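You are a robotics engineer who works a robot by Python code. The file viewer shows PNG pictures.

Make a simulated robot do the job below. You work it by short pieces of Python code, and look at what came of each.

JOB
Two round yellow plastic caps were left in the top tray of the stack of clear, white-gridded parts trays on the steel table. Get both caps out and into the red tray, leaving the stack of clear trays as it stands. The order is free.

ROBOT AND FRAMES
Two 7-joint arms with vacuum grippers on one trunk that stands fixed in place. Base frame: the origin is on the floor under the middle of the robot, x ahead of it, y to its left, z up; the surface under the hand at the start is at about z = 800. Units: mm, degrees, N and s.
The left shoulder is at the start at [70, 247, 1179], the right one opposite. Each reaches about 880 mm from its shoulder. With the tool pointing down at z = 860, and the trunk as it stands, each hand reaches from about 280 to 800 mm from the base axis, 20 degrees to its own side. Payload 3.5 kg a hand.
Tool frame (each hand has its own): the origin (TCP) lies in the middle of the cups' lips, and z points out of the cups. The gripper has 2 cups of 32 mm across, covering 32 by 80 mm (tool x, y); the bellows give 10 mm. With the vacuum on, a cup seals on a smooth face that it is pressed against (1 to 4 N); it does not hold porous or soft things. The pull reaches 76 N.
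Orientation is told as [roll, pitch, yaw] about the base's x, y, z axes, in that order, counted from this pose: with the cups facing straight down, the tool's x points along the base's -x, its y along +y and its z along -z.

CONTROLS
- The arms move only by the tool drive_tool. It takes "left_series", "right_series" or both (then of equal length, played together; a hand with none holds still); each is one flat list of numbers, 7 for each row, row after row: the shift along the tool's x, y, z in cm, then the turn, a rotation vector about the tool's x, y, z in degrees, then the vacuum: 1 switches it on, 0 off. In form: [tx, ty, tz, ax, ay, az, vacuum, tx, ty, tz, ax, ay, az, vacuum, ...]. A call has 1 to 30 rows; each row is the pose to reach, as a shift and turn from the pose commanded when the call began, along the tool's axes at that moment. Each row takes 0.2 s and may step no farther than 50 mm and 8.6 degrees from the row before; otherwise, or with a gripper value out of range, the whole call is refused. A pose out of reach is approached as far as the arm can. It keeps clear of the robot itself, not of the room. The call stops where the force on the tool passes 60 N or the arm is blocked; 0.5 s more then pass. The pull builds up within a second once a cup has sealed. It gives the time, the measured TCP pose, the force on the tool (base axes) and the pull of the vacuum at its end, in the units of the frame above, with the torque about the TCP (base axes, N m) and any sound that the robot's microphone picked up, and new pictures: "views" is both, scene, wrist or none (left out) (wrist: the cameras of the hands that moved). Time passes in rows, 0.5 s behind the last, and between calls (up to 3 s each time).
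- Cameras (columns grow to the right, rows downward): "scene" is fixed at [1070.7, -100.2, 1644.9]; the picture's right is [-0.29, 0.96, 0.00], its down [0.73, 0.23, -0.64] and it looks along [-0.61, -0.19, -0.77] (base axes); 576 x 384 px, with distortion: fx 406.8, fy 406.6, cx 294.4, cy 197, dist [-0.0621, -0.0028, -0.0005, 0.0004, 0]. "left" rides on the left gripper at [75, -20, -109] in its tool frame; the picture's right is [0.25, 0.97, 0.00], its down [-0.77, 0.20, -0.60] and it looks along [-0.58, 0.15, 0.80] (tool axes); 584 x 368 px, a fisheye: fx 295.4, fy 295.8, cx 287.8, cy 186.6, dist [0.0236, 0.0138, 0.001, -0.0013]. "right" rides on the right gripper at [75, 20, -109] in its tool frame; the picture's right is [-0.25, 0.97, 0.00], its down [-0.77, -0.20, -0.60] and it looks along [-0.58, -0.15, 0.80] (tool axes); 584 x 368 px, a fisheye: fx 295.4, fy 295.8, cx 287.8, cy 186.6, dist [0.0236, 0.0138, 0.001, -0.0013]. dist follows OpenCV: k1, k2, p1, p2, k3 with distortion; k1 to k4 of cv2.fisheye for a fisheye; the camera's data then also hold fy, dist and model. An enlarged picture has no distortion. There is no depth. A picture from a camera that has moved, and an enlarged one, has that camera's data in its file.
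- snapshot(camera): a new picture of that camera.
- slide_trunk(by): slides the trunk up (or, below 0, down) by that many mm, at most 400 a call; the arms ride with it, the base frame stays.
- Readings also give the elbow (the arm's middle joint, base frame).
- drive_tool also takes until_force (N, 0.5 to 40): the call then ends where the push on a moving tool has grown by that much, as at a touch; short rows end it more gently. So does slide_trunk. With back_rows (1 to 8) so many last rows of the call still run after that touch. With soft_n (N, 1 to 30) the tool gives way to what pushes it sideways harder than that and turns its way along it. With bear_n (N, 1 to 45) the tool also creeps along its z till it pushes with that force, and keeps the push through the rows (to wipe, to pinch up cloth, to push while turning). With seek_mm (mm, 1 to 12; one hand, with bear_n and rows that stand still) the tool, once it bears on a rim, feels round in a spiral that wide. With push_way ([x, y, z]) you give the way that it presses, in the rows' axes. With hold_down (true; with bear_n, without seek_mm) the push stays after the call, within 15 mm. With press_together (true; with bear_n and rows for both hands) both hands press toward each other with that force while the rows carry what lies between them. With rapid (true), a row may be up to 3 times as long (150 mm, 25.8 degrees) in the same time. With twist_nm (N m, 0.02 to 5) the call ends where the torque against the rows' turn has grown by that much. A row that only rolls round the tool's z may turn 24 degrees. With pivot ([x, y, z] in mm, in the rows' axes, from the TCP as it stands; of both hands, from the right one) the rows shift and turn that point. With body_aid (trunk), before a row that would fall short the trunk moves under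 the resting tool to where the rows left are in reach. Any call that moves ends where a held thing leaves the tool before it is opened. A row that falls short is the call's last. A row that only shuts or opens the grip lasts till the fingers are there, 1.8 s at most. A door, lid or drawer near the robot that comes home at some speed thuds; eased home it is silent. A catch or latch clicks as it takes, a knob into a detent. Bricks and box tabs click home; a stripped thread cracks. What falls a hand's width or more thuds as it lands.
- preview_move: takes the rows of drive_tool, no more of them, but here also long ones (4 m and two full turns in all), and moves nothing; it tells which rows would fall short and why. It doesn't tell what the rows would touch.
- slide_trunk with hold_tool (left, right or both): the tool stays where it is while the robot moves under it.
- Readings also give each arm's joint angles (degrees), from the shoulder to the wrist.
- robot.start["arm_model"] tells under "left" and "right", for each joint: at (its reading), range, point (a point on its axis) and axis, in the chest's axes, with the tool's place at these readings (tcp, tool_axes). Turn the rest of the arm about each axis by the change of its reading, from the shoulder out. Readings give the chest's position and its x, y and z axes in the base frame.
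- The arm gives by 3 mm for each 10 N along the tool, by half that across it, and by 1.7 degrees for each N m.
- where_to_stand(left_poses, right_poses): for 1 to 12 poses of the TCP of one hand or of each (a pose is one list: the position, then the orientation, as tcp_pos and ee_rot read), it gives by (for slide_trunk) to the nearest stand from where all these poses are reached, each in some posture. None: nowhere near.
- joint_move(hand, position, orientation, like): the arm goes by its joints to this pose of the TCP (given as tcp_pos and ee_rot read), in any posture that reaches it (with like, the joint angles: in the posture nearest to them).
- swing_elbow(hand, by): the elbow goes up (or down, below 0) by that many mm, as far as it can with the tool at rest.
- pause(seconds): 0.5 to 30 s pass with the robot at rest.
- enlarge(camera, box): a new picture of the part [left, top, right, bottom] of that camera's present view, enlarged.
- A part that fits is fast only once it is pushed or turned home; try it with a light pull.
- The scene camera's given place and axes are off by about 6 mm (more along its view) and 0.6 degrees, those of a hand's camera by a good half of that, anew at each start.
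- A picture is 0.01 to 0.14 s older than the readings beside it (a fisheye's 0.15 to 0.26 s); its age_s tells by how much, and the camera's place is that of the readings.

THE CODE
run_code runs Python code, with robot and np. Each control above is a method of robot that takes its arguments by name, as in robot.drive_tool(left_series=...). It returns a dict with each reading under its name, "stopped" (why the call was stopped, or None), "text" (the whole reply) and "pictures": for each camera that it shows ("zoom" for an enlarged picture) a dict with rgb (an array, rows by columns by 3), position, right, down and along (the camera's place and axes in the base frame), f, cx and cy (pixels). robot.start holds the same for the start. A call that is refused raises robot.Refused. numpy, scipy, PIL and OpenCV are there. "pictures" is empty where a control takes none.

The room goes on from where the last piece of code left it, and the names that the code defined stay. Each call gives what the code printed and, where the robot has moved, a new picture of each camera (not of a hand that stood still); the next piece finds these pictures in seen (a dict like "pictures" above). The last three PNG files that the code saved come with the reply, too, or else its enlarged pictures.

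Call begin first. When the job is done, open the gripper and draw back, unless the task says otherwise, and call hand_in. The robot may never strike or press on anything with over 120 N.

Request:
begin()

```text
The code runs in /workdir/runs/start0.
clock: 0.0
left_tcp_pos: [528.1, -19.3, 1153.7]
left_ee_rot: [0.0, 0.0, 0.0]
left_contact_force: [0.4, -0.6, 0.4]
left_moment: [0.01, -0.01, 0.03]
left_pull: 0.0
left_joint angles: [143.4, -8.6, 45.9, 80.3, 43.6, -60.0, 3.4]
left_elbow: [297.2, 171.1, 1448.1]
right_tcp_pos: [375.0, -392.3, 1131.9]
right_ee_rot: [0.0, 0.0, -0.1]
right_contact_force: [-0.2, -0.4, 0.1]
right_moment: [-0.02, -0.05, -0.01]
right_pull: 0.1
right_joint angles: [169.6, 53.3, 30.3, 123.7, 80.8, -38.6, -39.7]
right_elbow: [133.9, -523.0, 1398.6]
trunk travel left (down, up): [-675.0, 165.0]
chest position: [-0.2, -0.8, 1178.6]
chest axes: [[1.0, 0.0004, -0.0001], [-0.0004, 1.0, 0.0002], [0.0001, -0.0002, 1.0]]
at 0 s; pictures: scene, right, left
```

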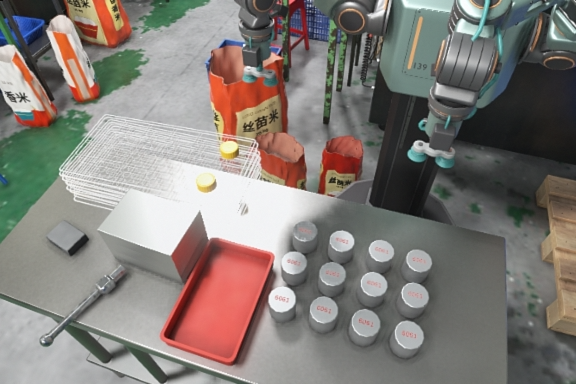

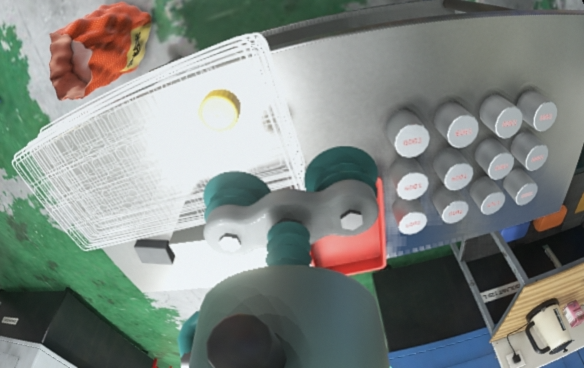

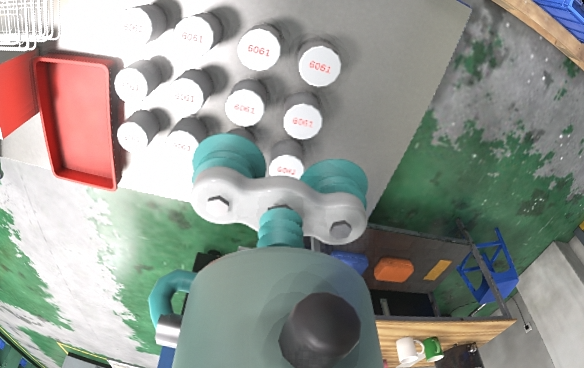

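```python
import numpy as np, cv2
from PIL import Image
print(robot.start.keys())
for k,v in robot.start['pictures'].items():
    print(k,{a:(b if a!='rgb' else b.shape) for a,b in v.items()})
print(robot.start['arm_model'])
r=robot.enlarge(camera='scene',box=[40,90,300,263])
Image.fromarray(r['pictures']['zoom']['rgb']).save('a.png')
print({a:(b if a!='rgb' else b.shape) for a,b in r['pictures']['zoom'].items()})
r=robot.enlarge(camera='scene',box=[170,125,280,225])
Image.fromarray(r['pictures']['zoom']['rgb']).save('b.png')
r=robot.enlarge(camera='right',box=[130,20,330,200])
Image.fromarray(r['pictures']['zoom']['rgb']).save('c.png')
```

```text
dict_keys(['stopped', 'text', 'clock', 'left_tcp_pos', 'left_ee_rot', 'left_contact_force', 'left_moment', 'left_pull', 'left_joint angles', 'left_elbow', 'right_tcp_pos', 'right_ee_rot', 'right_contact_force', 'right_moment', 'right_pull', 'right_joint angles', 'right_elbow', 'trunk travel left (down, up)', 'chest position', 'chest axes', 'pictures', 'arm_model'])
scene {'position': array([1070.7, -100.2, 1644.9]), 'right': array([-0.2938,  0.9559,  0.    ]), 'down': array([ 0.7339,  0.2255, -0.6408]), 'along': array([-0.6125, -0.1882, -0.7677]), 'f': 406.8, 'cx': 294.4, 'cy': 197.0, 'fy': 406.6, 'dist': array([-0.0621, -0.0028, -0.0005,  0.0004,  0.    ]), 'model': 'radial', 'age_s': 0.11, 'rgb': (384, 576, 3)}
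right {'position': array([ 299. , -373.6, 1240.8]), 'right': array([2.526e-01, 9.676e-01, 9.000e-04]), 'down': array([ 0.7712, -0.2019,  0.6037]), 'along': array([ 0.5844, -0.1517, -0.7971]), 'f': 295.4, 'cx': 287.8, 'cy': 186.6, 'fy': 295.8, 'dist': array([ 0.0236,  0.0138,  0.001 , -0.0013]), 'model': 'fisheye', 'age_s': 0.188, 'rgb': (368, 584, 3)}
left {'position': array([ 452.8,  -39.6, 1261.1]), 'right': array([-2.540e-01,  9.672e-01,  9.000e-04]), 'down': array([0.7704, 0.2018, 0.6047]), 'along': array([ 0.5847,  0.1543, -0.7964]), 'f': 295.4, 'cx': 287.8, 'cy': 186.6, 'fy': 295.8, 'dist': array([ 0.0236,  0.0138,  0.001 , -0.0013]), 'model': 'fisheye', 'age_s': 0.214, 'rgb': (368, 584, 3)}
{'left': {'at': [143.38, -8.64, 45.89, 80.35, 43.61, -60.04, 3.36], 'range': [[-66.0, 170.0], [-23.0, 147.0], [-147.0, 147.0], [2.0, 144.0], [-84.0, 84.0], [-115.0, 115.0], [-172.0, 172.0]], 'point': [[69.9, 174.4, 0.0], [69.9, 246.9, 0.0], [133.0, 230.9, 85.1], [295.9, 171.3, 267.9], [461.5, -15.3, 202.3], [528.7, -19.2, 163.6], [528.7, -19.3, 108.6]], 'axis': [[0.0, -1.0, 0.0002], [-0.8027, 0.0001, 0.5964], [-0.5897, 0.1501, -0.7936], [0.6387, 0.688, -0.3445], [0.4984, -0.0289, 0.8665], [-0.0582, -0.9983, 0.0002], [-0.0001, 0.0002, 1.0]], 'slides': [False, False, False, False, False, False, False], 'tcp': [528.7, -19.3, -26.4], 'tool_axes': [[-1.0, -0.0004, -0.0001], [-0.0004, 1.0, -0.0002], [0.0001, -0.0002, -1.0]]}, 'right': {'at': [169.6, 53.28, 30.28, 123.68, 80.78, -38.56, -39.72], 'range': [[-66.0, 170.0], [-23.0, 147.0], [-147.0, 147.0], [2.0, 144.0], [-84.0, 84.0], [-115.0, 115.0], [-172.0, 172.0]], 'point': [[69.9, -174.0, 0.1], [69.9, -246.5, 0.1], [81.4, -332.4, 63.2], [137.1, -523.4, 217.8], [337.0, -360.9, 205.1], [374.2, -391.9, 144.4], [374.2, -391.9, 89.4]], 'axis':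 [[0.0, -1.0, 0.0002], [0.9836, 0.0, -0.1805], [0.1079, -0.8015, 0.5882], [-0.371, 0.5164, 0.7718], [-0.6012, 0.4998, -0.6234], [-0.6392, -0.7691, -0.0002], [0.0002, 0.0, -1.0]], 'slides': [False, False, False, False, False, False, False], 'tcp': [374.3, -391.9, -45.6], 'tool_axes': [[-1.0, 0.0001, -0.0002], [0.0001, 1.0, 0.0], [0.0002, 0.0, -1.0]]}}
{'position': array([1070.7, -100.2, 1644.9]), 'right': array([-0.2938,  0.9559,  0.    ]), 'down': array([ 0.7339,  0.2255, -0.6408]), 'along': array([-0.6125, -0.1882, -0.7677]), 'f': 873.2, 'cx': 563.8, 'cy': 237.3, 'age_s': 0.11, 'rgb': (384, 576, 3)}
at 0 s; pictures: a.png, b.png, c.png
```

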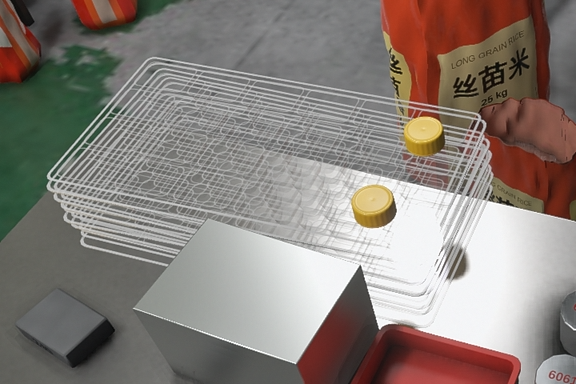

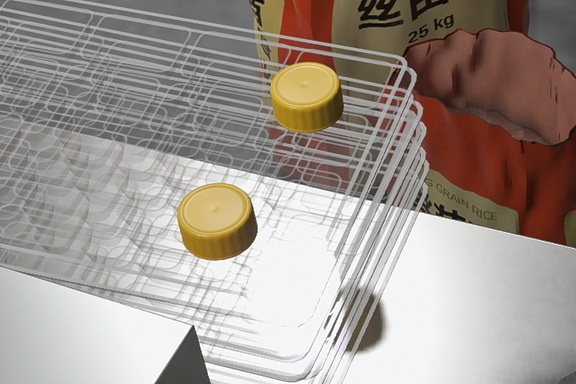

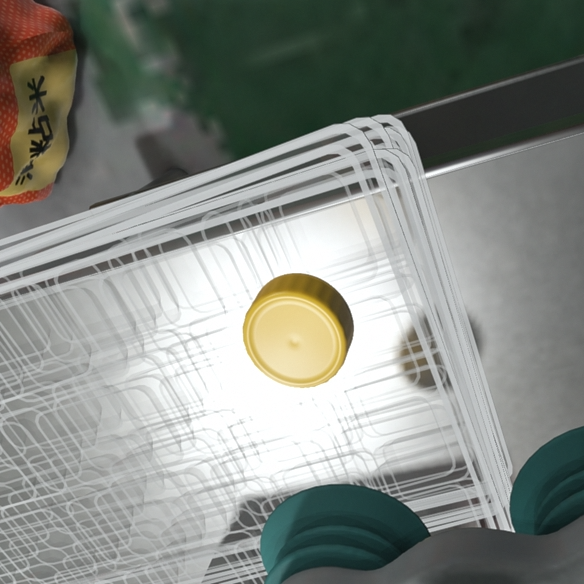

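```python
from scipy.spatial.transform import Rotation as Rot
def ray(p,u,v):
    m=p.get('model')
    if m=='fisheye':
        K=np.array([[p['f'],0,p['cx']],[0,p['fy'],p['cy']],[0,0,1]])
        x,y=cv2.fisheye.undistortPoints(np.array([[[u,v]]],float),K,np.array(p['dist'],float))[0,0]
    elif m=='radial':
        K=np.array([[p['f'],0,p['cx']],[0,p['fy'],p['cy']],[0,0,1]])
        x,y=cv2.undistortPoints(np.array([[[u,v]]],float),K,np.array(p['dist'],float))[0,0]
    else:
        x,y=(u-p['cx'])/p['f'],(v-p['cy'])/p.get('fy',p['f'])
    d=x*np.array(p['right'])+y*np.array(p['down'])+np.array(p['along'])
    return np.array(p['position'],float),d/np.linalg.norm(d)
def proj(p,P):
    P=np.atleast_2d(P).astype(float)-np.array(p['position'])
    Q=np.stack([P@p['right'],P@p['down'],P@p['along']],1)
    m=p.get('model')
    K=np.array([[p['f'],0,p['cx']],[0,p.get('fy',p['f']),p['cy']],[0,0,1]])
    if m=='fisheye':
        return cv2.fisheye.projectPoints(Q[None],np.zeros(3),np.zeros(3),K,np.array(p['dist'],float))[0][0]
    d=np.array(p['dist'],float) if m=='radial' else np.zeros(5)
    return cv2.projectPoints(Q,np.zeros(3),np.zeros(3),K,d)[0][:,0]
def tri(rays):
    A=np.zeros((3,3));b=np.zeros(3)
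    for o,d in rays:
        M=np.eye(3)-np.outer(d,d);A+=M;b+=M@o
    P=np.linalg.solve(A,b)
    return P,[float(np.linalg.norm(np.cross(P-o,d))) for o,d in rays]
def onz(p,u,v,z):
    o,d=ray(p,u,v);return o+d*(z-o[2])/d[2]
def zoom(cam,box,name=None):
    p=robot.enlarge(camera=cam,box=box)['pictures']['zoom']
    if name: Image.fromarray(p['rgb']).save(name)
    return p
zs=zoom('scene',[170,125,280,225]); zr=zoom('right',[130,20,330,200])
print(zs['rgb'].shape,zr['rgb'].shape)
print('capA',tri([ray(zs,306,83),ray(zr,294,342)]))
print('capB',tri([ray(zs,215,209),ray(zr,294,342)]))
S=robot.start['pictures']
for z in (800,830,900,930):
    print(z,'A',onz(zs,306,83,z),'B',onz(zs,215,209,z))
print('red', [onz(S['scene'],u,v,830).round() for u,v in [(211,237),(275,254),(234,365),(160,340)]])
a=zoom('scene',[140,200,320,380],'a.png')
b=zoom('left',[0,0,200,200],'b.png')
c=zoom('right',[0,20,400,290],'c.png')
```

```text
(384, 576, 3) (584, 584, 3)
capA (array([ 401.22943462, -477.92097956,  944.57158942]), [1.2926976844574631, 1.2926976844576936])
capB (array([ 441.28430138, -529.4678596 ,  840.07973282]), [12.325954590237457, 12.325954590237659])
800 A [ 263.38366044 -554.14978632  800.        ] B [ 408.11186673 -565.34829554  800.        ]
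830 A [ 292.04917137 -538.03131835  830.        ] B [ 431.63848999 -548.8322003   830.        ]
900 A [ 358.93536355 -500.42155975  900.        ] B [ 486.53394428 -510.29464475  900.        ]
930 A [ 387.60087448 -484.30309178  930.        ] B [ 510.06056755 -493.77854951  930.        ]
red [array([ 600., -456.,  830.]), array([ 600., -292.,  830.]), array([ 865., -287.,  830.]), array([ 865., -451.,  830.])]
at 0 s; pictures: a.png, b.png, c.png
```

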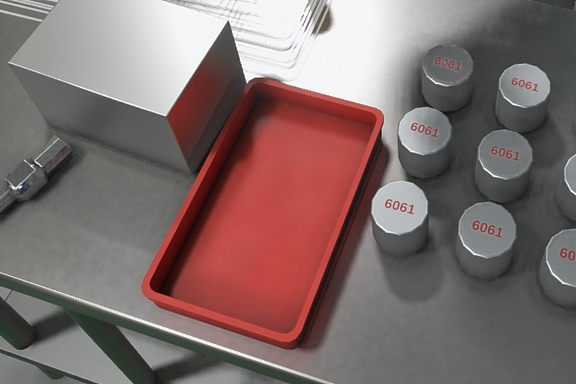

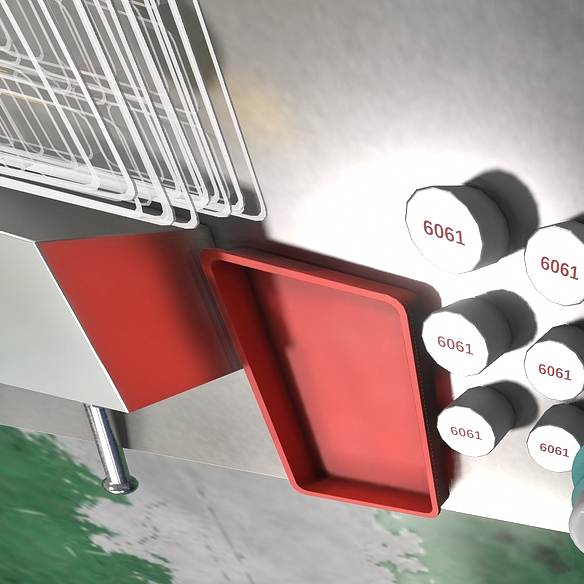

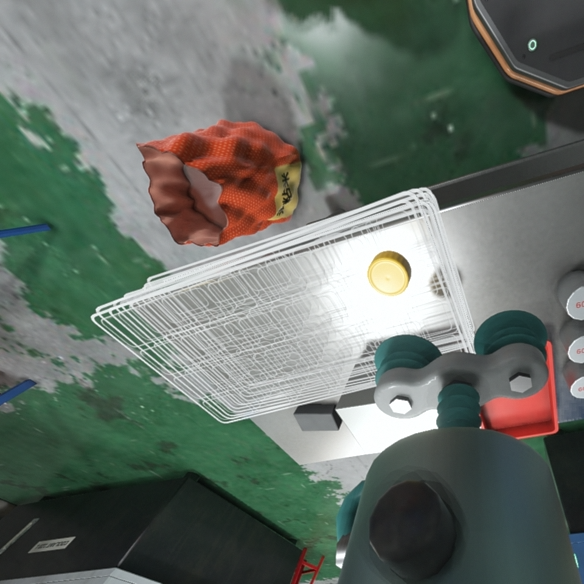

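```python
R0=np.diag([-1.,1,-1])
def Rm(rpy): return Rot.from_euler('xyz',rpy,degrees=True).as_matrix()@R0
state={'last':robot.start}
def rd(r,h='right'):
    print('t',r['clock'],'stop',r['stopped'],'pos',r[h+'_tcp_pos'],'rot',r[h+'_ee_rot'],'F',r[h+'_contact_force'],'M',r[h+'_moment'],'pull',r[h+'_pull'],'J',r[h+'_joint angles'],'el',r[h+'_elbow'])
def rows_to(pos,rpy,vac,step=30,astep=6,h='right',n=None):
    L=state['last'];p0=np.array(L[h+'_tcp_pos']);Ra=Rm(L[h+'_ee_rot'])
    d=Ra.T@(np.array(pos,float)-p0)
    rv=np.zeros(3) if rpy is None else Rot.from_matrix(Ra.T@Rm(rpy)).as_rotvec(degrees=True)
    if n is None: n=int(max(1,np.ceil(np.linalg.norm(d)/step),np.ceil(np.linalg.norm(rv)/astep)))
    rows=[]
    for i in range(1,n+1):
        rows+= list(d/10*i/n)+list(rv*i/n)+[vac]
    return [float(x) for x in rows]
def go(pos,rpy,vac=0,step=30,astep=6,h='right',n=None,**kw):
    rows=rows_to(pos,rpy,vac,step,astep,h,n)
    r=robot.drive_tool(**{h+'_series':rows},**kw);state['last']=r;rd(r,h);return r
def prev(pos,rpy,h='right'):
    print(robot.preview_move(**{h+'_series':rows_to(pos,rpy,0,40,8,h)})['text'])
prev([430,-480,1080],[0,0,0])
print(zs['f'],zr['f'])
for P in ([401,-478,950],[521,-486,950],[700,-372,830]):
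    for yaw in (0,90,-90,45,-45):
        print(P,yaw);prev(P,[0,0,yaw])
```

```text
every row is in reach
1549.5 715.5
[401, -478, 950] 0
every row is in reach
[401, -478, 950] 90
every row is in reach
[401, -478, 950] -90
every row is in reach
[401, -478, 950] 45
every row is in reach
[401, -478, 950] -45
every row is in reach
[521, -486, 950] 0
every row is in reach
[521, -486, 950] 90
every row is in reach
[521, -486, 950] -90
every row is in reach
[521, -486, 950] 45
every row is in reach
[521, -486, 950] -45
every row is in reach
[700, -372, 830] 0
every row is in reach
[700, -372, 830] 90
every row is in reach
[700, -372, 830] -90
every row is in reach
[700, -372, 830] 45
every row is in reach
[700, -372, 830] -45
every row is in reach
at 0 s; pictures: scene
```

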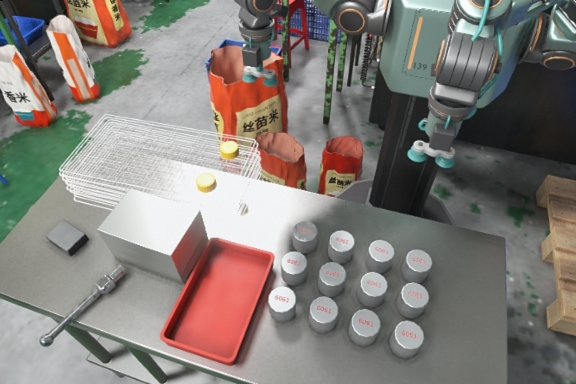

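```python
r=go([500,-470,1080],[0,0,0],views='both')
V1=r['pictures']['right']
z1=zoom('right',[170,0,410,200],'a.png')
```

```text
t 1.9 stop None pos [498.7, -469.8, 1081.9] rot [0.1, 0.0, -0.1] F [1.0, 0.4, -0.5] M [-0.02, -0.02, 0.0] pull 0.1 J [150.1, 42.8, 18.7, 94.1, 65.4, -38.0, -56.9] el [230.6, -483.0, 1398.5]
at 2 s; pictures: scene, right, a.png
```

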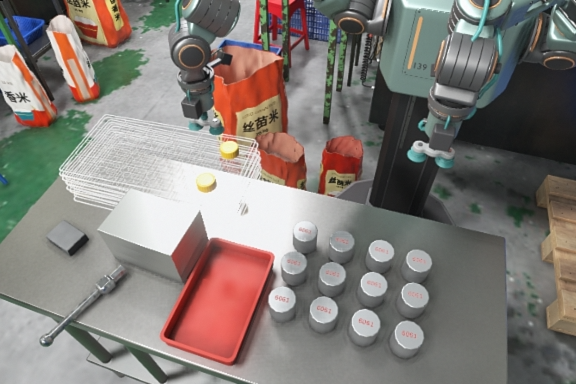

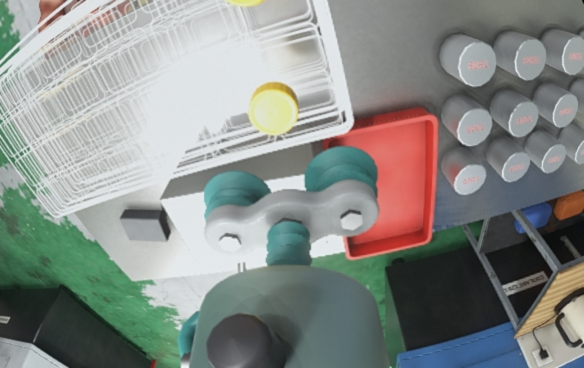

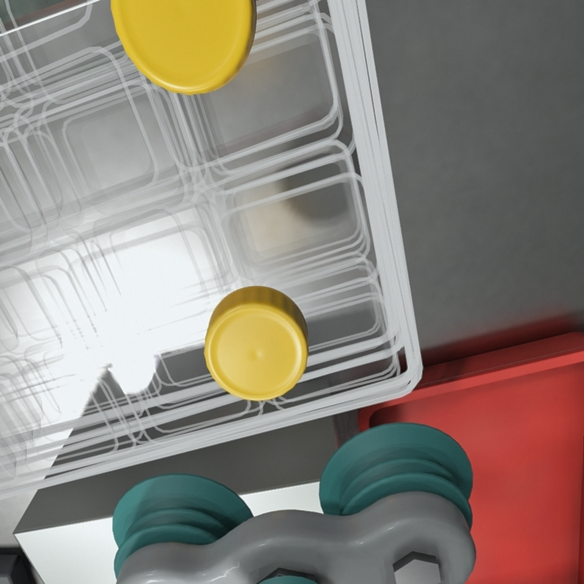

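```python
z1b=zoom('right',[225,60,325,160],'b.png')
r=go([410,-490,1060],[0,0,0],views='both')
V2=r['pictures']['right']
z2=zoom('right',[190,20,390,220],'a.png')
```

```text
t 3.2 stop None pos [410.5, -490.0, 1059.1] rot [0.0, 0.0, -0.1] F [-0.3, -0.6, 0.4] M [-0.01, 0.01, -0.02] pull 0.0 J [166.1, 54.8, 10.5, 111.0, 70.8, -29.3, -56.3] el [152.0, -536.8, 1371.8]
at 3 s; pictures: scene, right, b.png, a.png
```

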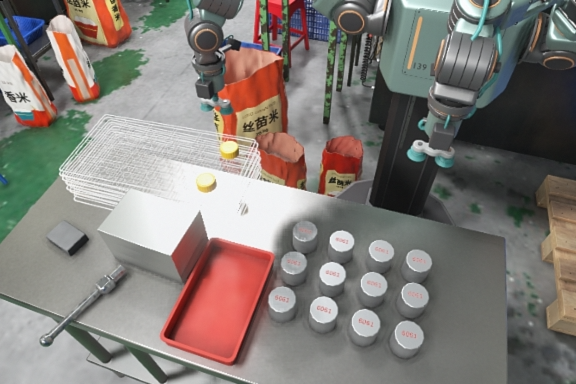

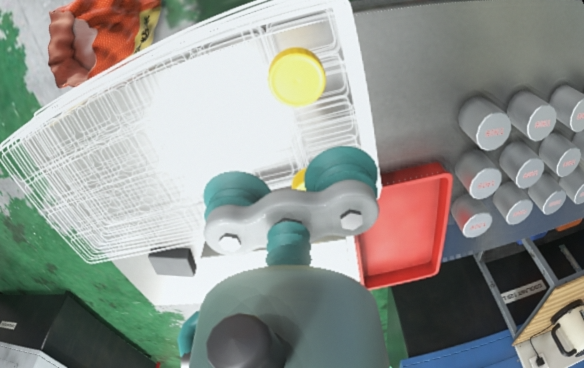

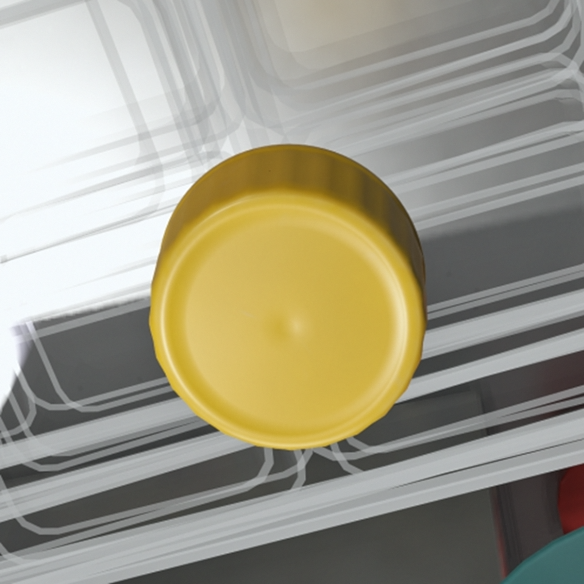

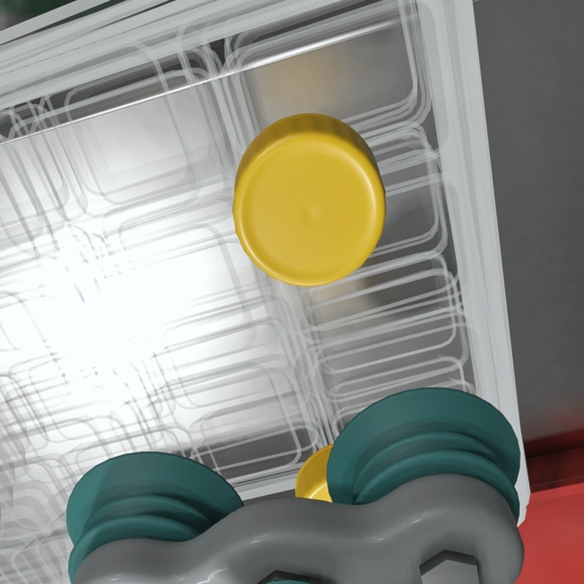

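```python
print('A',tri([ray(z2,310,213),ray(zr,294,342)]),tri([ray(z2,310,213),ray(zr,294,342),ray(zs,306,83)]))
print('B',tri([ray(z1b,288,326),ray(zs,215,209)]))
r=go([440,-410,1040],[0,0,0],views='both')
V3=r['pictures']['right']
z3=zoom('right',[80,0,340,260],'a.png')
```

```text
A (array([ 404.55761565, -481.14891882,  939.214928  ]), [1.0911906355916585, 1.0911906355918373]) (array([ 402.23821473, -478.82593496,  944.89027045]), [2.532080516907632, 0.8478581581113642, 2.4721116508821113])
B (array([ 521.4278312 , -488.01795507,  944.24977841]), [1.9656668013604641, 1.9656668013604888])
t 4.4 stop None pos [438.8, -409.8, 1039.6] rot [0.0, 0.0, -0.1] F [0.3, 0.6, 0.2] M [-0.02, 0.01, -0.01] pull 0.0 J [154.6, 48.5, 21.1, 115.9, 62.9, -28.0, -40.2] el [201.6, -505.6, 1389.9]
at 4 s; pictures: scene, right, a.png
```

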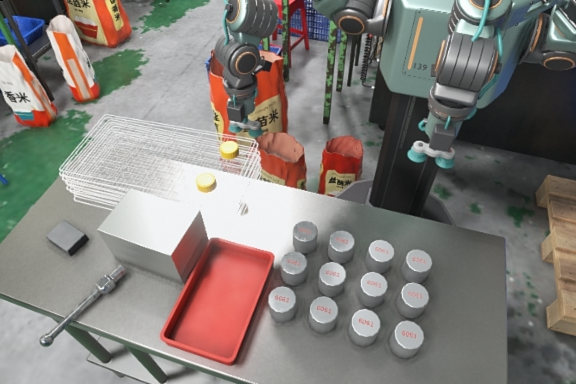

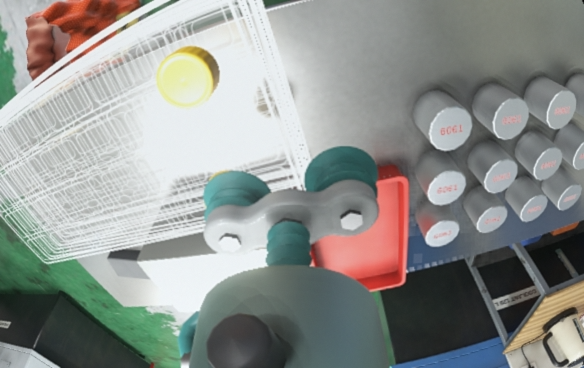

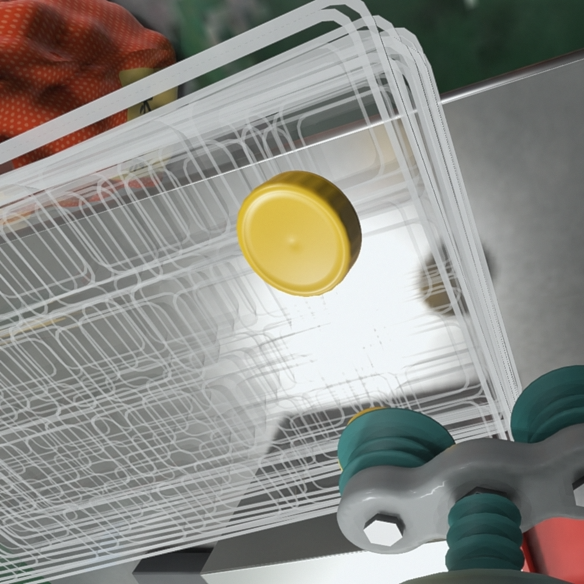

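```python
print('A',tri([ray(z2,310,213),ray(z3,293,241)]),tri([ray(z2,310,213),ray(z3,293,241),ray(zr,294,342)]))
zc=zoom('right',[190,120,390,280])
im=zc['rgb'].copy()
L=state['last'];p0=np.array(L['right_tcp_pos']);Ra=Rm(L['right_ee_rot'])
th=np.linspace(0,2*np.pi,60)
for s in (-24,24):
    P=p0+(Ra@np.stack([16*np.cos(th),s+16*np.sin(th),0*th])).T
    for u,v in proj(zc,P): cv2.circle(im,(int(u),int(v)),1,(255,0,0),-1)
Image.fromarray(im).save('a.png')
print(Ra.T@(V3['position']-p0))
# rim corner near B (front-left)
zs2=zoom('scene',[190,120,290,240],'b.png')
print('cap radius',np.linalg.norm(onz(z2,234,208,942)-onz(z2,386,208,942)))
```

```text
A (array([ 403.15357495, -480.49339733,  944.43279645]), [0.9616920533594066, 0.96169205335934]) (array([ 403.19332535, -480.65312868,  942.49123883]), [1.4565409029885232, 0.6808212532853315, 0.9973232441316996])
[  74.13182665   18.1706433  -110.3       ]
cap radius 44.729447406474705
at 4 s; pictures: a.png, b.png
```

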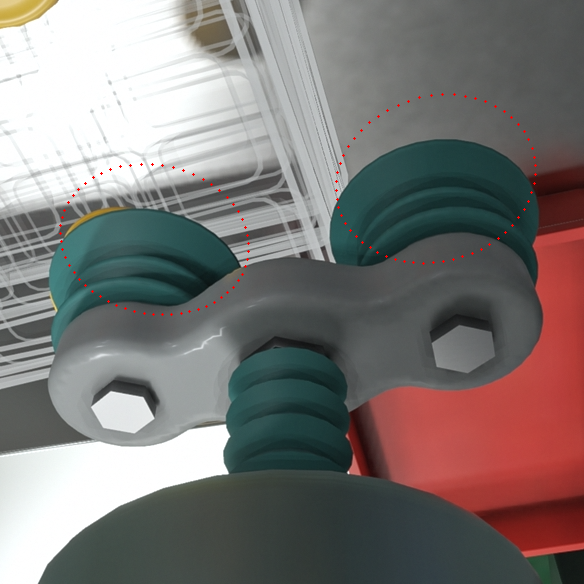

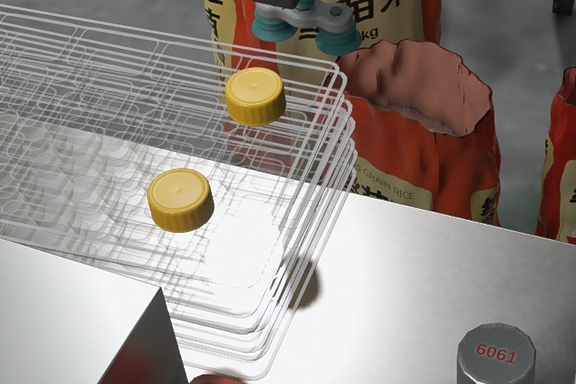

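```python
from scipy.optimize import least_squares
hsv=cv2.cvtColor(zc['rgb'],cv2.COLOR_RGB2HSV)
m=((hsv[...,0]>75)&(hsv[...,0]<100)&(hsv[...,1]>80)).astype(np.uint8)
m=cv2.morphologyEx(m,cv2.MORPH_OPEN,np.ones((3,3)))
ptsL=[(u,np.argmax(m[:,u])-.5) for u in range(56,236,6)]
ptsR=[(u,np.argmax(m[:,u])-.5) for u in range(336,536,6)]
def toolray(p,u,v,p0,Ra):
    o,d=ray(p,u,v);return Ra.T@(o-p0),Ra.T@d
def fitc(pts,z):
    P=[]
    for u,v in pts:
        o,d=toolray(zc,u,v,p0,Ra);P.append((o+d*(z-o[2])/d[2])[:2])
    P=np.array(P)
    s=least_squares(lambda q:np.linalg.norm(P-q[:2],axis=1)-q[2],[0,P[:,1].mean(),16]);return s.x.round(2),np.std(s.fun).round(3)
for z in (0,-5,-10): print(z,fitc(ptsL,z),fitc(ptsR,z))
obs=[]
r=go([404,-480,1040],[0,0,60],views='wrist');V4=r['pictures']['right'];L4=r
u,v=proj(V4,[403,-480.5,943])[0];print(u,v)
z4=zoom('right',[int(u-60),max(0,int(v-60)),int(u+60),max(0,int(v-60))+120],'a.png')
```

```text
0 (array([ -9.07, -28.57,  17.35]), np.float64(0.074)) (array([-8.61, 22.36, 17.18]), np.float64(0.042))
-5 (array([ -5.3 , -26.45,  16.57]), np.float64(0.07)) (array([-4.86, 22.17, 16.4 ]), np.float64(0.04))
-10 (array([ -1.53, -24.33,  15.78]), np.float64(0.067)) (array([-1.11, 21.98, 15.62]), np.float64(0.038))
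t 7.1 stop None pos [405.8, -479.6, 1039.4] rot [0.0, -0.1, 60.2] F [-0.6, -0.3, 0.2] M [0.0, -0.03, -0.01] pull 0.0 J [166.2, 52.5, 5.6, 114.6, 63.3, -28.0, -112.2] el [150.7, -526.7, 1385.8]
290.77451051982797 96.3295064690367
at 7 s; pictures: scene, right, a.png
```

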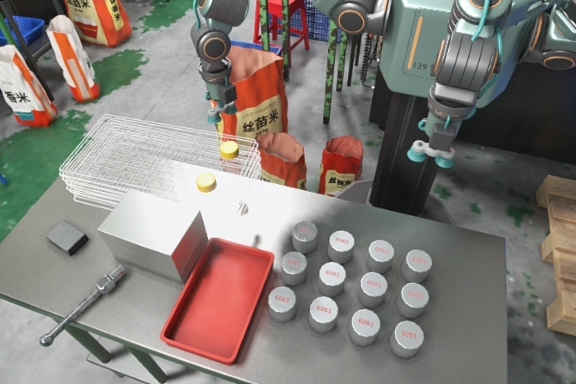

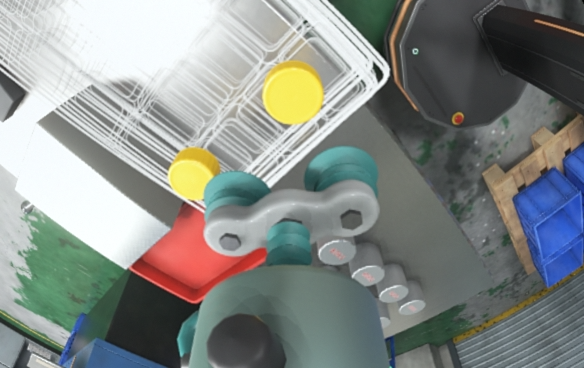

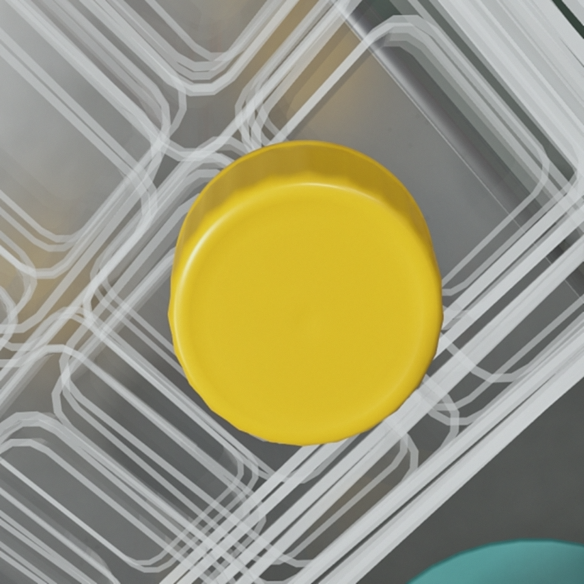

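```python
print(onz(z4,307,319,943),onz(z2,310,213,943),onz(z3,293,241,943))
z4b=zoom('right',[150,125,250,225],'b.png')
r=go([404,-480,1040],[0,0,-70],views='wrist');V5=r['pictures']['right'];L5=r
u,v=proj(V5,[403,-480.5,943])[0];print(u,v)
z5=zoom('right',[int(u-60),max(0,int(v-60)),int(u+60),max(0,int(v-60))+120],'a.png')
```

```text
[ 401.90083153 -478.59876558  943.        ] [ 404.54823261 -480.83975991  943.        ] [ 402.48389142 -480.72275542  943.        ]
t 12.0 stop None pos [403.1, -481.9, 1040.6] rot [0.0, 0.1, -69.8] F [-0.7, 0.6, 0.0] M [0.03, 0.03, 0.03] pull 0.0 J [165.0, 57.7, 12.2, 114.2, 71.6, -25.9, 16.0] el [150.1, -545.2, 1361.3]
285.88803181140264 98.93815394827574
at 12 s; pictures: scene, right, b.png, a.png
```

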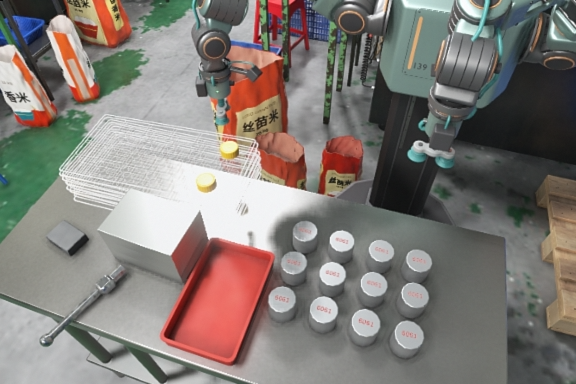

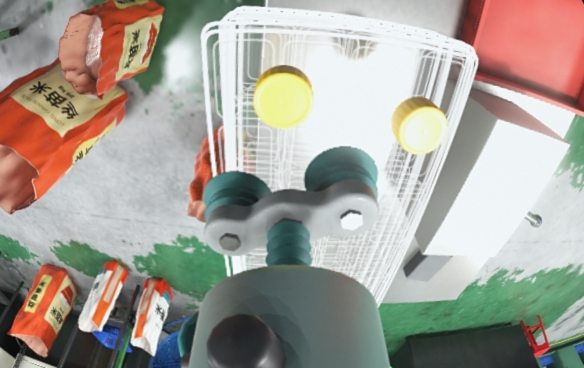

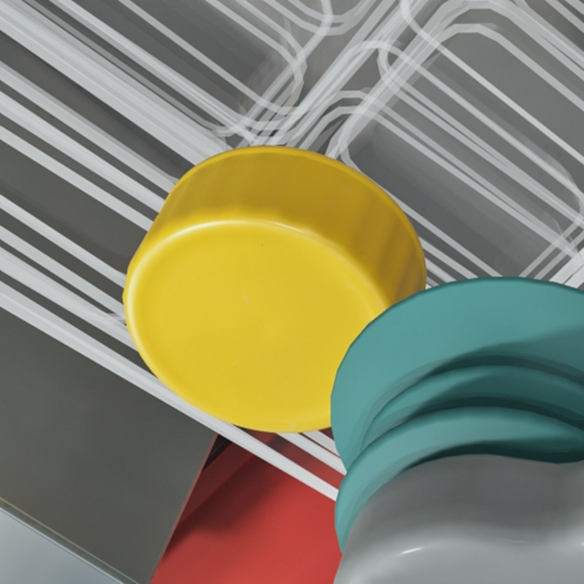

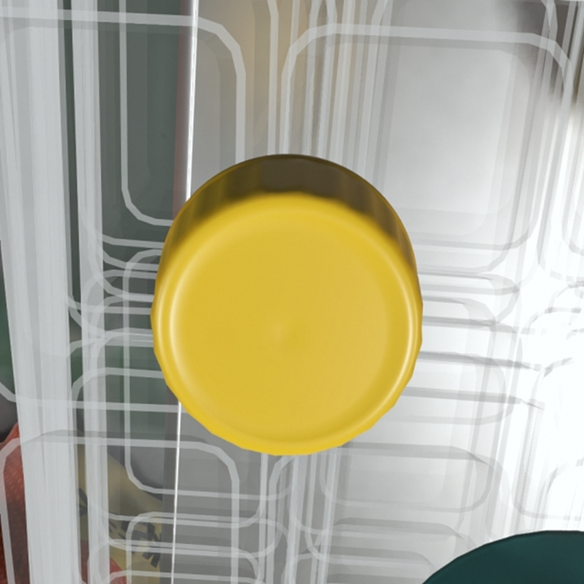

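```python
print(onz(z5,286,330,943))
z5b=zoom('right',[370,75,470,175],'a.png')
z5c=zoom('right',[180,0,500,200],'b.png')
```

```text
[ 401.35939879 -482.68716214  943.        ]
at 12 s; pictures: a.png, b.png
```

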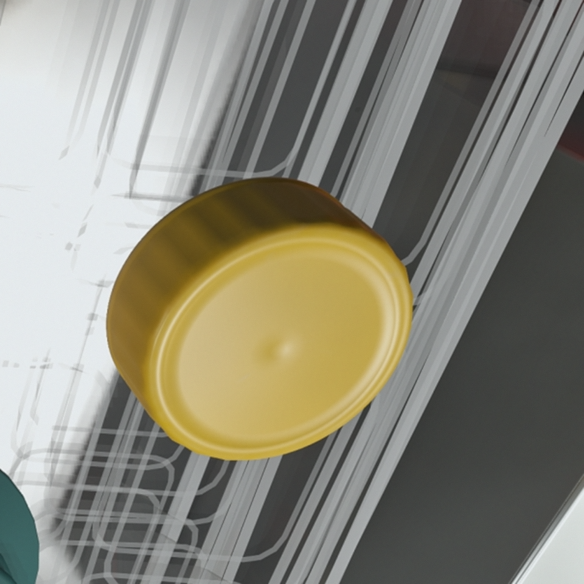

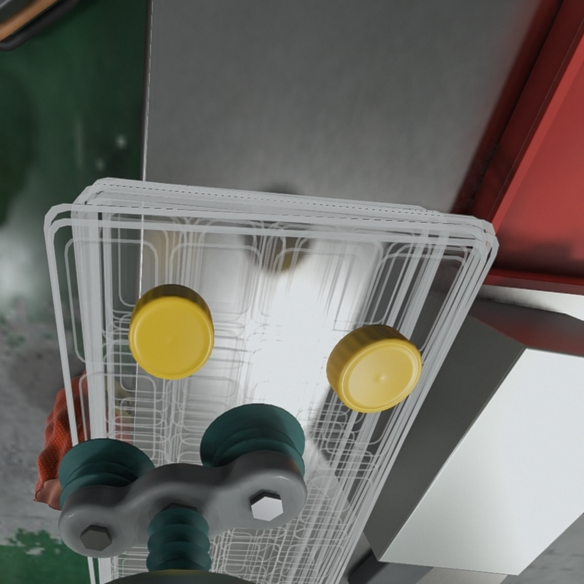

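```python
OA=[(z2,310,213),(z3,293,241),(zr,294,342),(z4,307,319),(z5,284,330)]
OB=[(z1b,288,326),(z4b,262,327),(z5b,281,348)]
def corr(p,q):
    C=np.stack([p['right'],p['down'],p['along']],1)
    p2=dict(p);C2=C@Rot.from_rotvec(q[3:6],degrees=True).as_matrix()
    p2['position']=np.array(p['position'])+C@q[:3];p2['right'],p2['down'],p2['along']=C2.T
    return p2
def res(x):
    out=[]
    for O,P in ((OA,x[6:9]),(OB,x[9:12])):
        for p,u,v in O:
            o,d=ray(corr(p,x),u,v);out+=list(np.cross(P-o,d)/0.8)
    return np.r_[out,x[:3]/2.5,x[3:6]/0.3]
s=least_squares(res,np.r_[np.zeros(6),403,-480,943,521,-488,943]);q=s.x
print(q.round(2),np.std(s.fun))
A=q[6:9].copy();B=q[9:12].copy()
# rim corners
print('rim near corner',tri([ray(corr(z5c,q),52,212),ray(corr(z3,q),343,3),ray(zs2,341,65)]))
print('rim far corner',tri([ray(corr(z5c,q),494,238),ray(corr(z1,q),418,385)]))
zc0=zc;zc=corr(zc0,q)
for z in (0,-5,-10): print(z,fitc(ptsL,z),fitc(ptsR,z))
```

```text
[-1.7000e-01 -2.4400e+00 -1.8800e+00  3.0000e-02 -4.0000e-02 -2.2000e-01
  4.0034e+02 -4.8069e+02  9.4151e+02  5.1966e+02 -4.8996e+02  9.4106e+02] 0.5271384135549612
rim near corner (array([ 335.58310646, -432.16061009,  919.92823781]), [2.373143403222514, 3.1873724250722364, 1.364149488487489])
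rim far corner (array([ 570.33783645, -419.88561848,  904.7990343 ]), [1.8904246628339019, 1.8904246628340549])
0 (array([ -6.1 , -28.03,  17.38]), np.float64(0.076)) (array([-5.38, 22.91, 17.16]), np.float64(0.042))
-5 (array([ -2.33, -25.91,  16.59]), np.float64(0.072)) (array([-1.64, 22.73, 16.38]), np.float64(0.04))
-10 (array([  1.44, -23.79,  15.81]), np.float64(0.069)) (array([ 2.1 , 22.54, 15.6 ]), np.float64(0.038))
at 12 s; pictures: none, as the robot has not moved
```

```python
r=go([400.3,-504.2,1020],[0,0,0])
r=go([400.3,-504.2,968],[0,0,0],step=15,views='both')
def overlay(box,C,name,rad=22.3):
    z=zoom('right',box);zz=corr(z,q);im=z['rgb'].copy()
    L=state['last'];p0=np.array(L['right_tcp_pos']);Ra=Rm(L['right_ee_rot'])
    th=np.linspace(0,2*np.pi,60)
    for u,v in proj(zz,C+np.stack([rad*np.cos(th),rad*np.sin(th),0*th],1)): cv2.circle(im,(int(u),int(v)),1,(0,0,255),-1)
    c=p0+Ra@np.array([0,24,0]);c[2]=C[2]
    for u,v in proj(zz,c+np.stack([16*np.cos(th),16*np.sin(th),0*th],1)): cv2.circle(im,(int(u),int(v)),1,(255,0,0),-1)
    Image.fromarray(im).save(name);return zz
z6=overlay([260,70,410,220],A,'a.png')
zs3=zoom('scene',[190,110,270,170],'b.png')
```

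```text
t 14.8 stop None pos [400.9, -503.2, 1020.5] rot [-0.1, -0.1, 0.1] F [0.3, -0.3, 0.2] M [-0.01, -0.01, 0.01] pull 0.0 J [166.2, 55.3, 2.7, 112.8, 63.7, -25.4, -56.0] el [148.2, -538.9, 1371.9]
t 16.1 stop None pos [401.0, -504.8, 967.1] rot [-0.1, 0.0, 0.0] F [0.4, -0.3, 0.0] M [0.0, -0.02, -0.01] pull 0.1 J [159.7, 58.8, 2.8, 113.3, 59.9, -18.9, -55.0] el [164.3, -551.9, 1343.1]
at 16 s; pictures: scene, right, a.png, b.png
```

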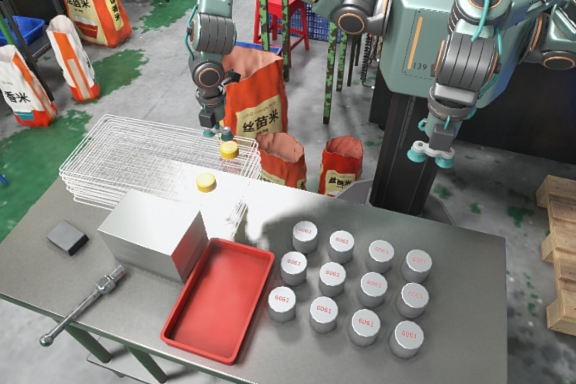

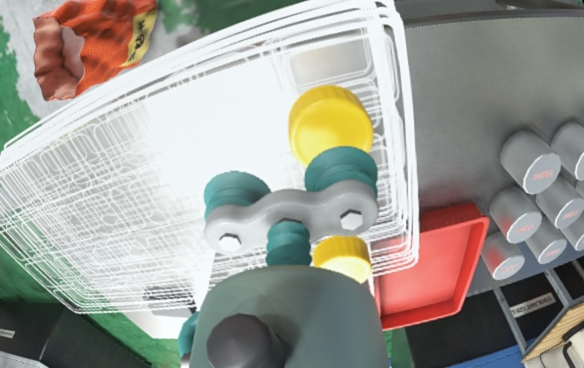

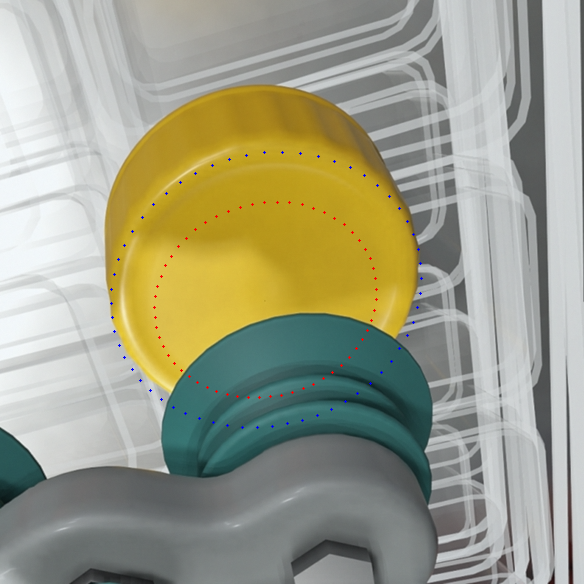

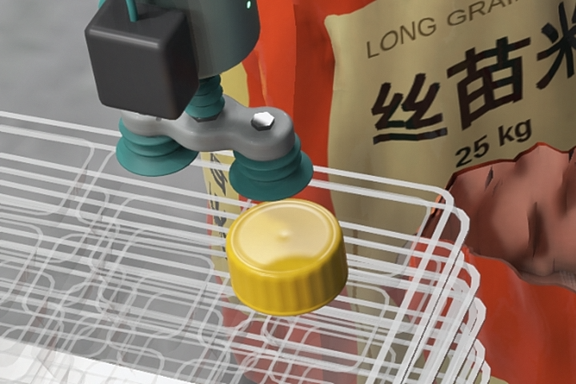

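```python
r=go([399.8,-504.4,950],[0,0,0],step=9)
r=go([399.8,-504.4,932],[0,0,0],step=1.5,until_force=2.5,views='both')
print(r['text'])
z6=overlay([260,90,410,240],A,'a.png')
zs3=zoom('scene',[190,110,270,170],'b.png')
```

```text
t 16.9 stop None pos [398.5, -504.5, 950.9] rot [-0.1, 0.0, 0.0] F [-0.5, 0.3, -0.8] M [-0.02, 0.03, 0.02] pull 0.0 J [157.6, 59.7, 2.5, 113.5, 58.3, -16.8, -54.9] el [168.8, -556.7, 1336.1]
t 20.0 stop None pos [400.2, -504.7, 932.2] rot [-0.1, -0.1, 0.0] F [-0.4, 0.6, 0.3] M [-0.01, -0.01, 0.03] pull 0.0 J [154.1, 60.1, 3.1, 112.9, 56.2, -15.0, -54.6] el [173.8, -558.0, 1328.4]
clock: 20.0
left_tcp_pos: [529.0, -19.0, 1152.4]
left_ee_rot: [0.0, 0.0, 0.0]
left_contact_force: [-0.6, 0.0, 0.2]
left_moment: [0.0, -0.01, 0.03]
left_pull: 0.0
left_joint angles: [143.4, -8.7, 45.9, 80.3, 43.6, -60.1, 3.4]
left_elbow: [297.0, 169.0, 1447.1]
right_tcp_pos: [400.2, -504.7, 932.2]
right_ee_rot: [-0.1, -0.1, 0.0]
right_contact_force: [-0.4, 0.6, 0.3]
right_moment: [-0.01, -0.01, 0.03]
right_pull: 0.0
right_joint angles: [154.1, 60.1, 3.1, 112.9, 56.2, -15.0, -54.6]
right_elbow: [173.8, -558.0, 1328.4]
right joints allow a turn about the tool's z of: [230.0, -120.0]
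trunk travel left (down, up): [-675.0, 165.0]
chest position: [-0.6, -1.4, 1178.9]
chest axes: [[1.0, 0.0, -0.0001], [0.0, 1.0, 0.0002], [0.0001, -0.0002, 1.0]]
at 20 s; pictures: scene, right, a.png, b.png
```

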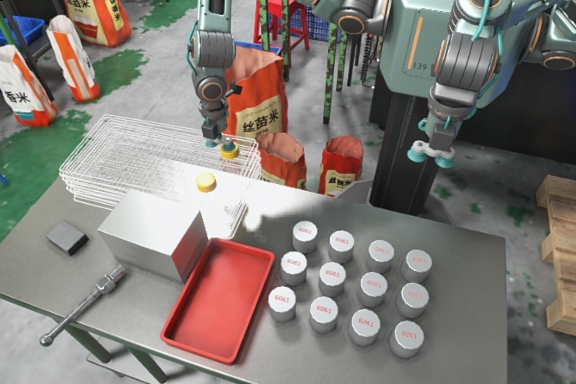

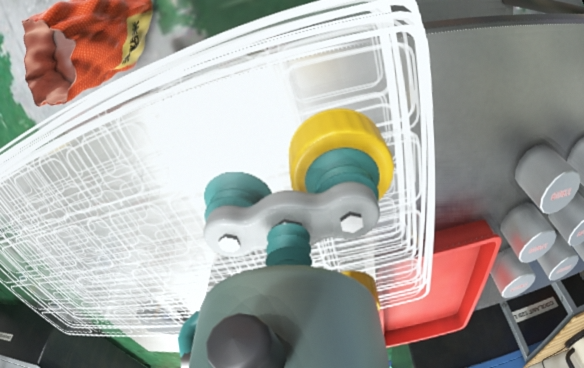

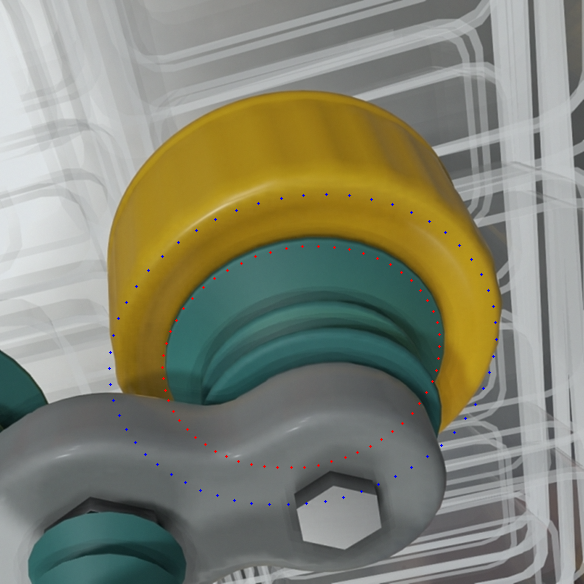

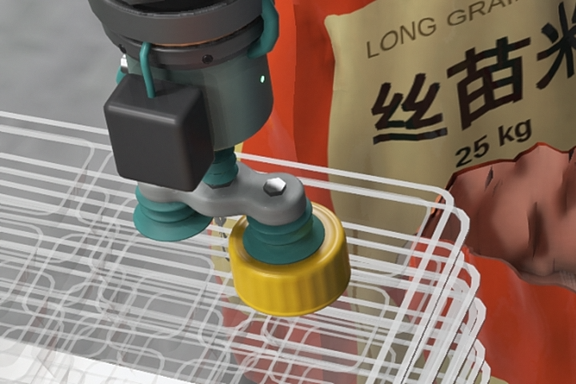

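```python
r=go([400.2,-504.7,926],[0,0,0],step=0.7,until_force=2.0,views='both')
r=robot.pause(seconds=0.6);state['last']=r;rd(r)
z6=overlay([260,90,410,240],A,'a.png')
zs3=zoom('scene',[190,110,270,170],'b.png')
```

```text
t 22.4 stop stopped in row 9 (right hand): the force on the tool changed by as much as was asked; the commanded pose now lies on the row's line, as far along as the tool got pos [399.1, -504.2, 927.9] rot [0.0, -0.1, 0.0] F [-0.8, -1.0, 1.3] M [0.02, -0.01, 0.02] pull 0.0 J [153.5, 60.3, 3.0, 112.9, 55.7, -14.5, -54.7] el [177.0, -558.5, 1323.7]
t 23.0 stop None pos [399.1, -504.3, 927.9] rot [0.0, -0.1, 0.0] F [0.4, -0.6, 1.8] M [0.04, 0.02, 0.01] pull 0.0 J [153.5, 60.3, 3.0, 112.9, 55.7, -14.5, -54.7] el [177.0, -558.5, 1323.7]
at 23 s; pictures: scene, right, a.png, b.png
```

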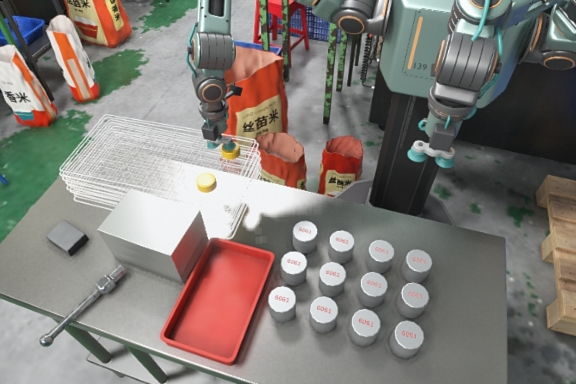

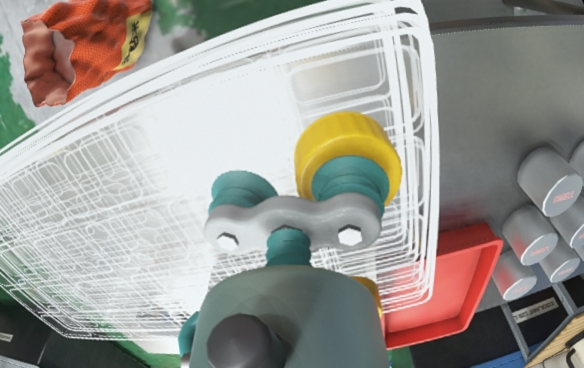

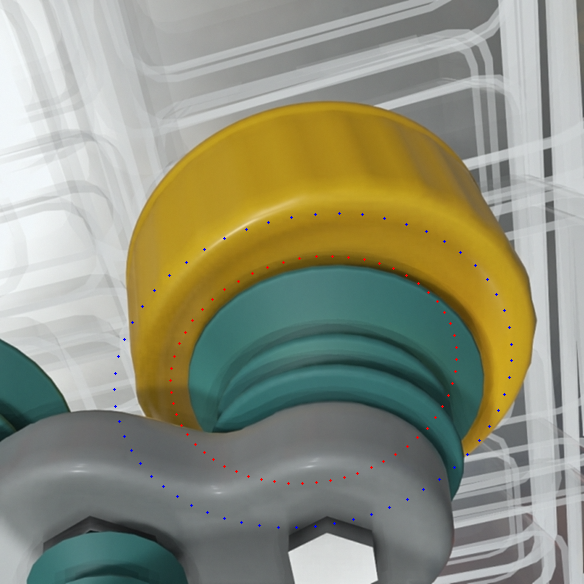

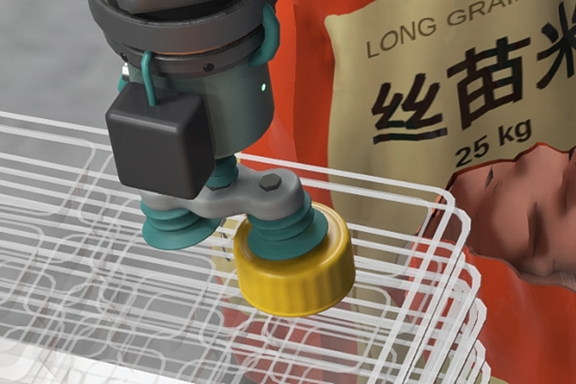

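```python
r=robot.drive_tool(right_series=[0,0,0,0,0,0,1]*6,views='both');state['last']=r;rd(r)
z6=overlay([260,90,410,240],A,'a.png')
zs3=zoom('scene',[190,110,270,170],'b.png')
```

```text
t 24.6 stop None pos [399.1, -504.3, 928.3] rot [0.0, -0.1, 0.0] F [0.2, -0.7, 2.0] M [0.03, 0.0, 0.02] pull 0.2 J [153.6, 60.3, 3.0, 112.9, 55.7, -14.6, -54.7] el [177.0, -558.5, 1323.7]
at 25 s; pictures: scene, right, a.png, b.png
```

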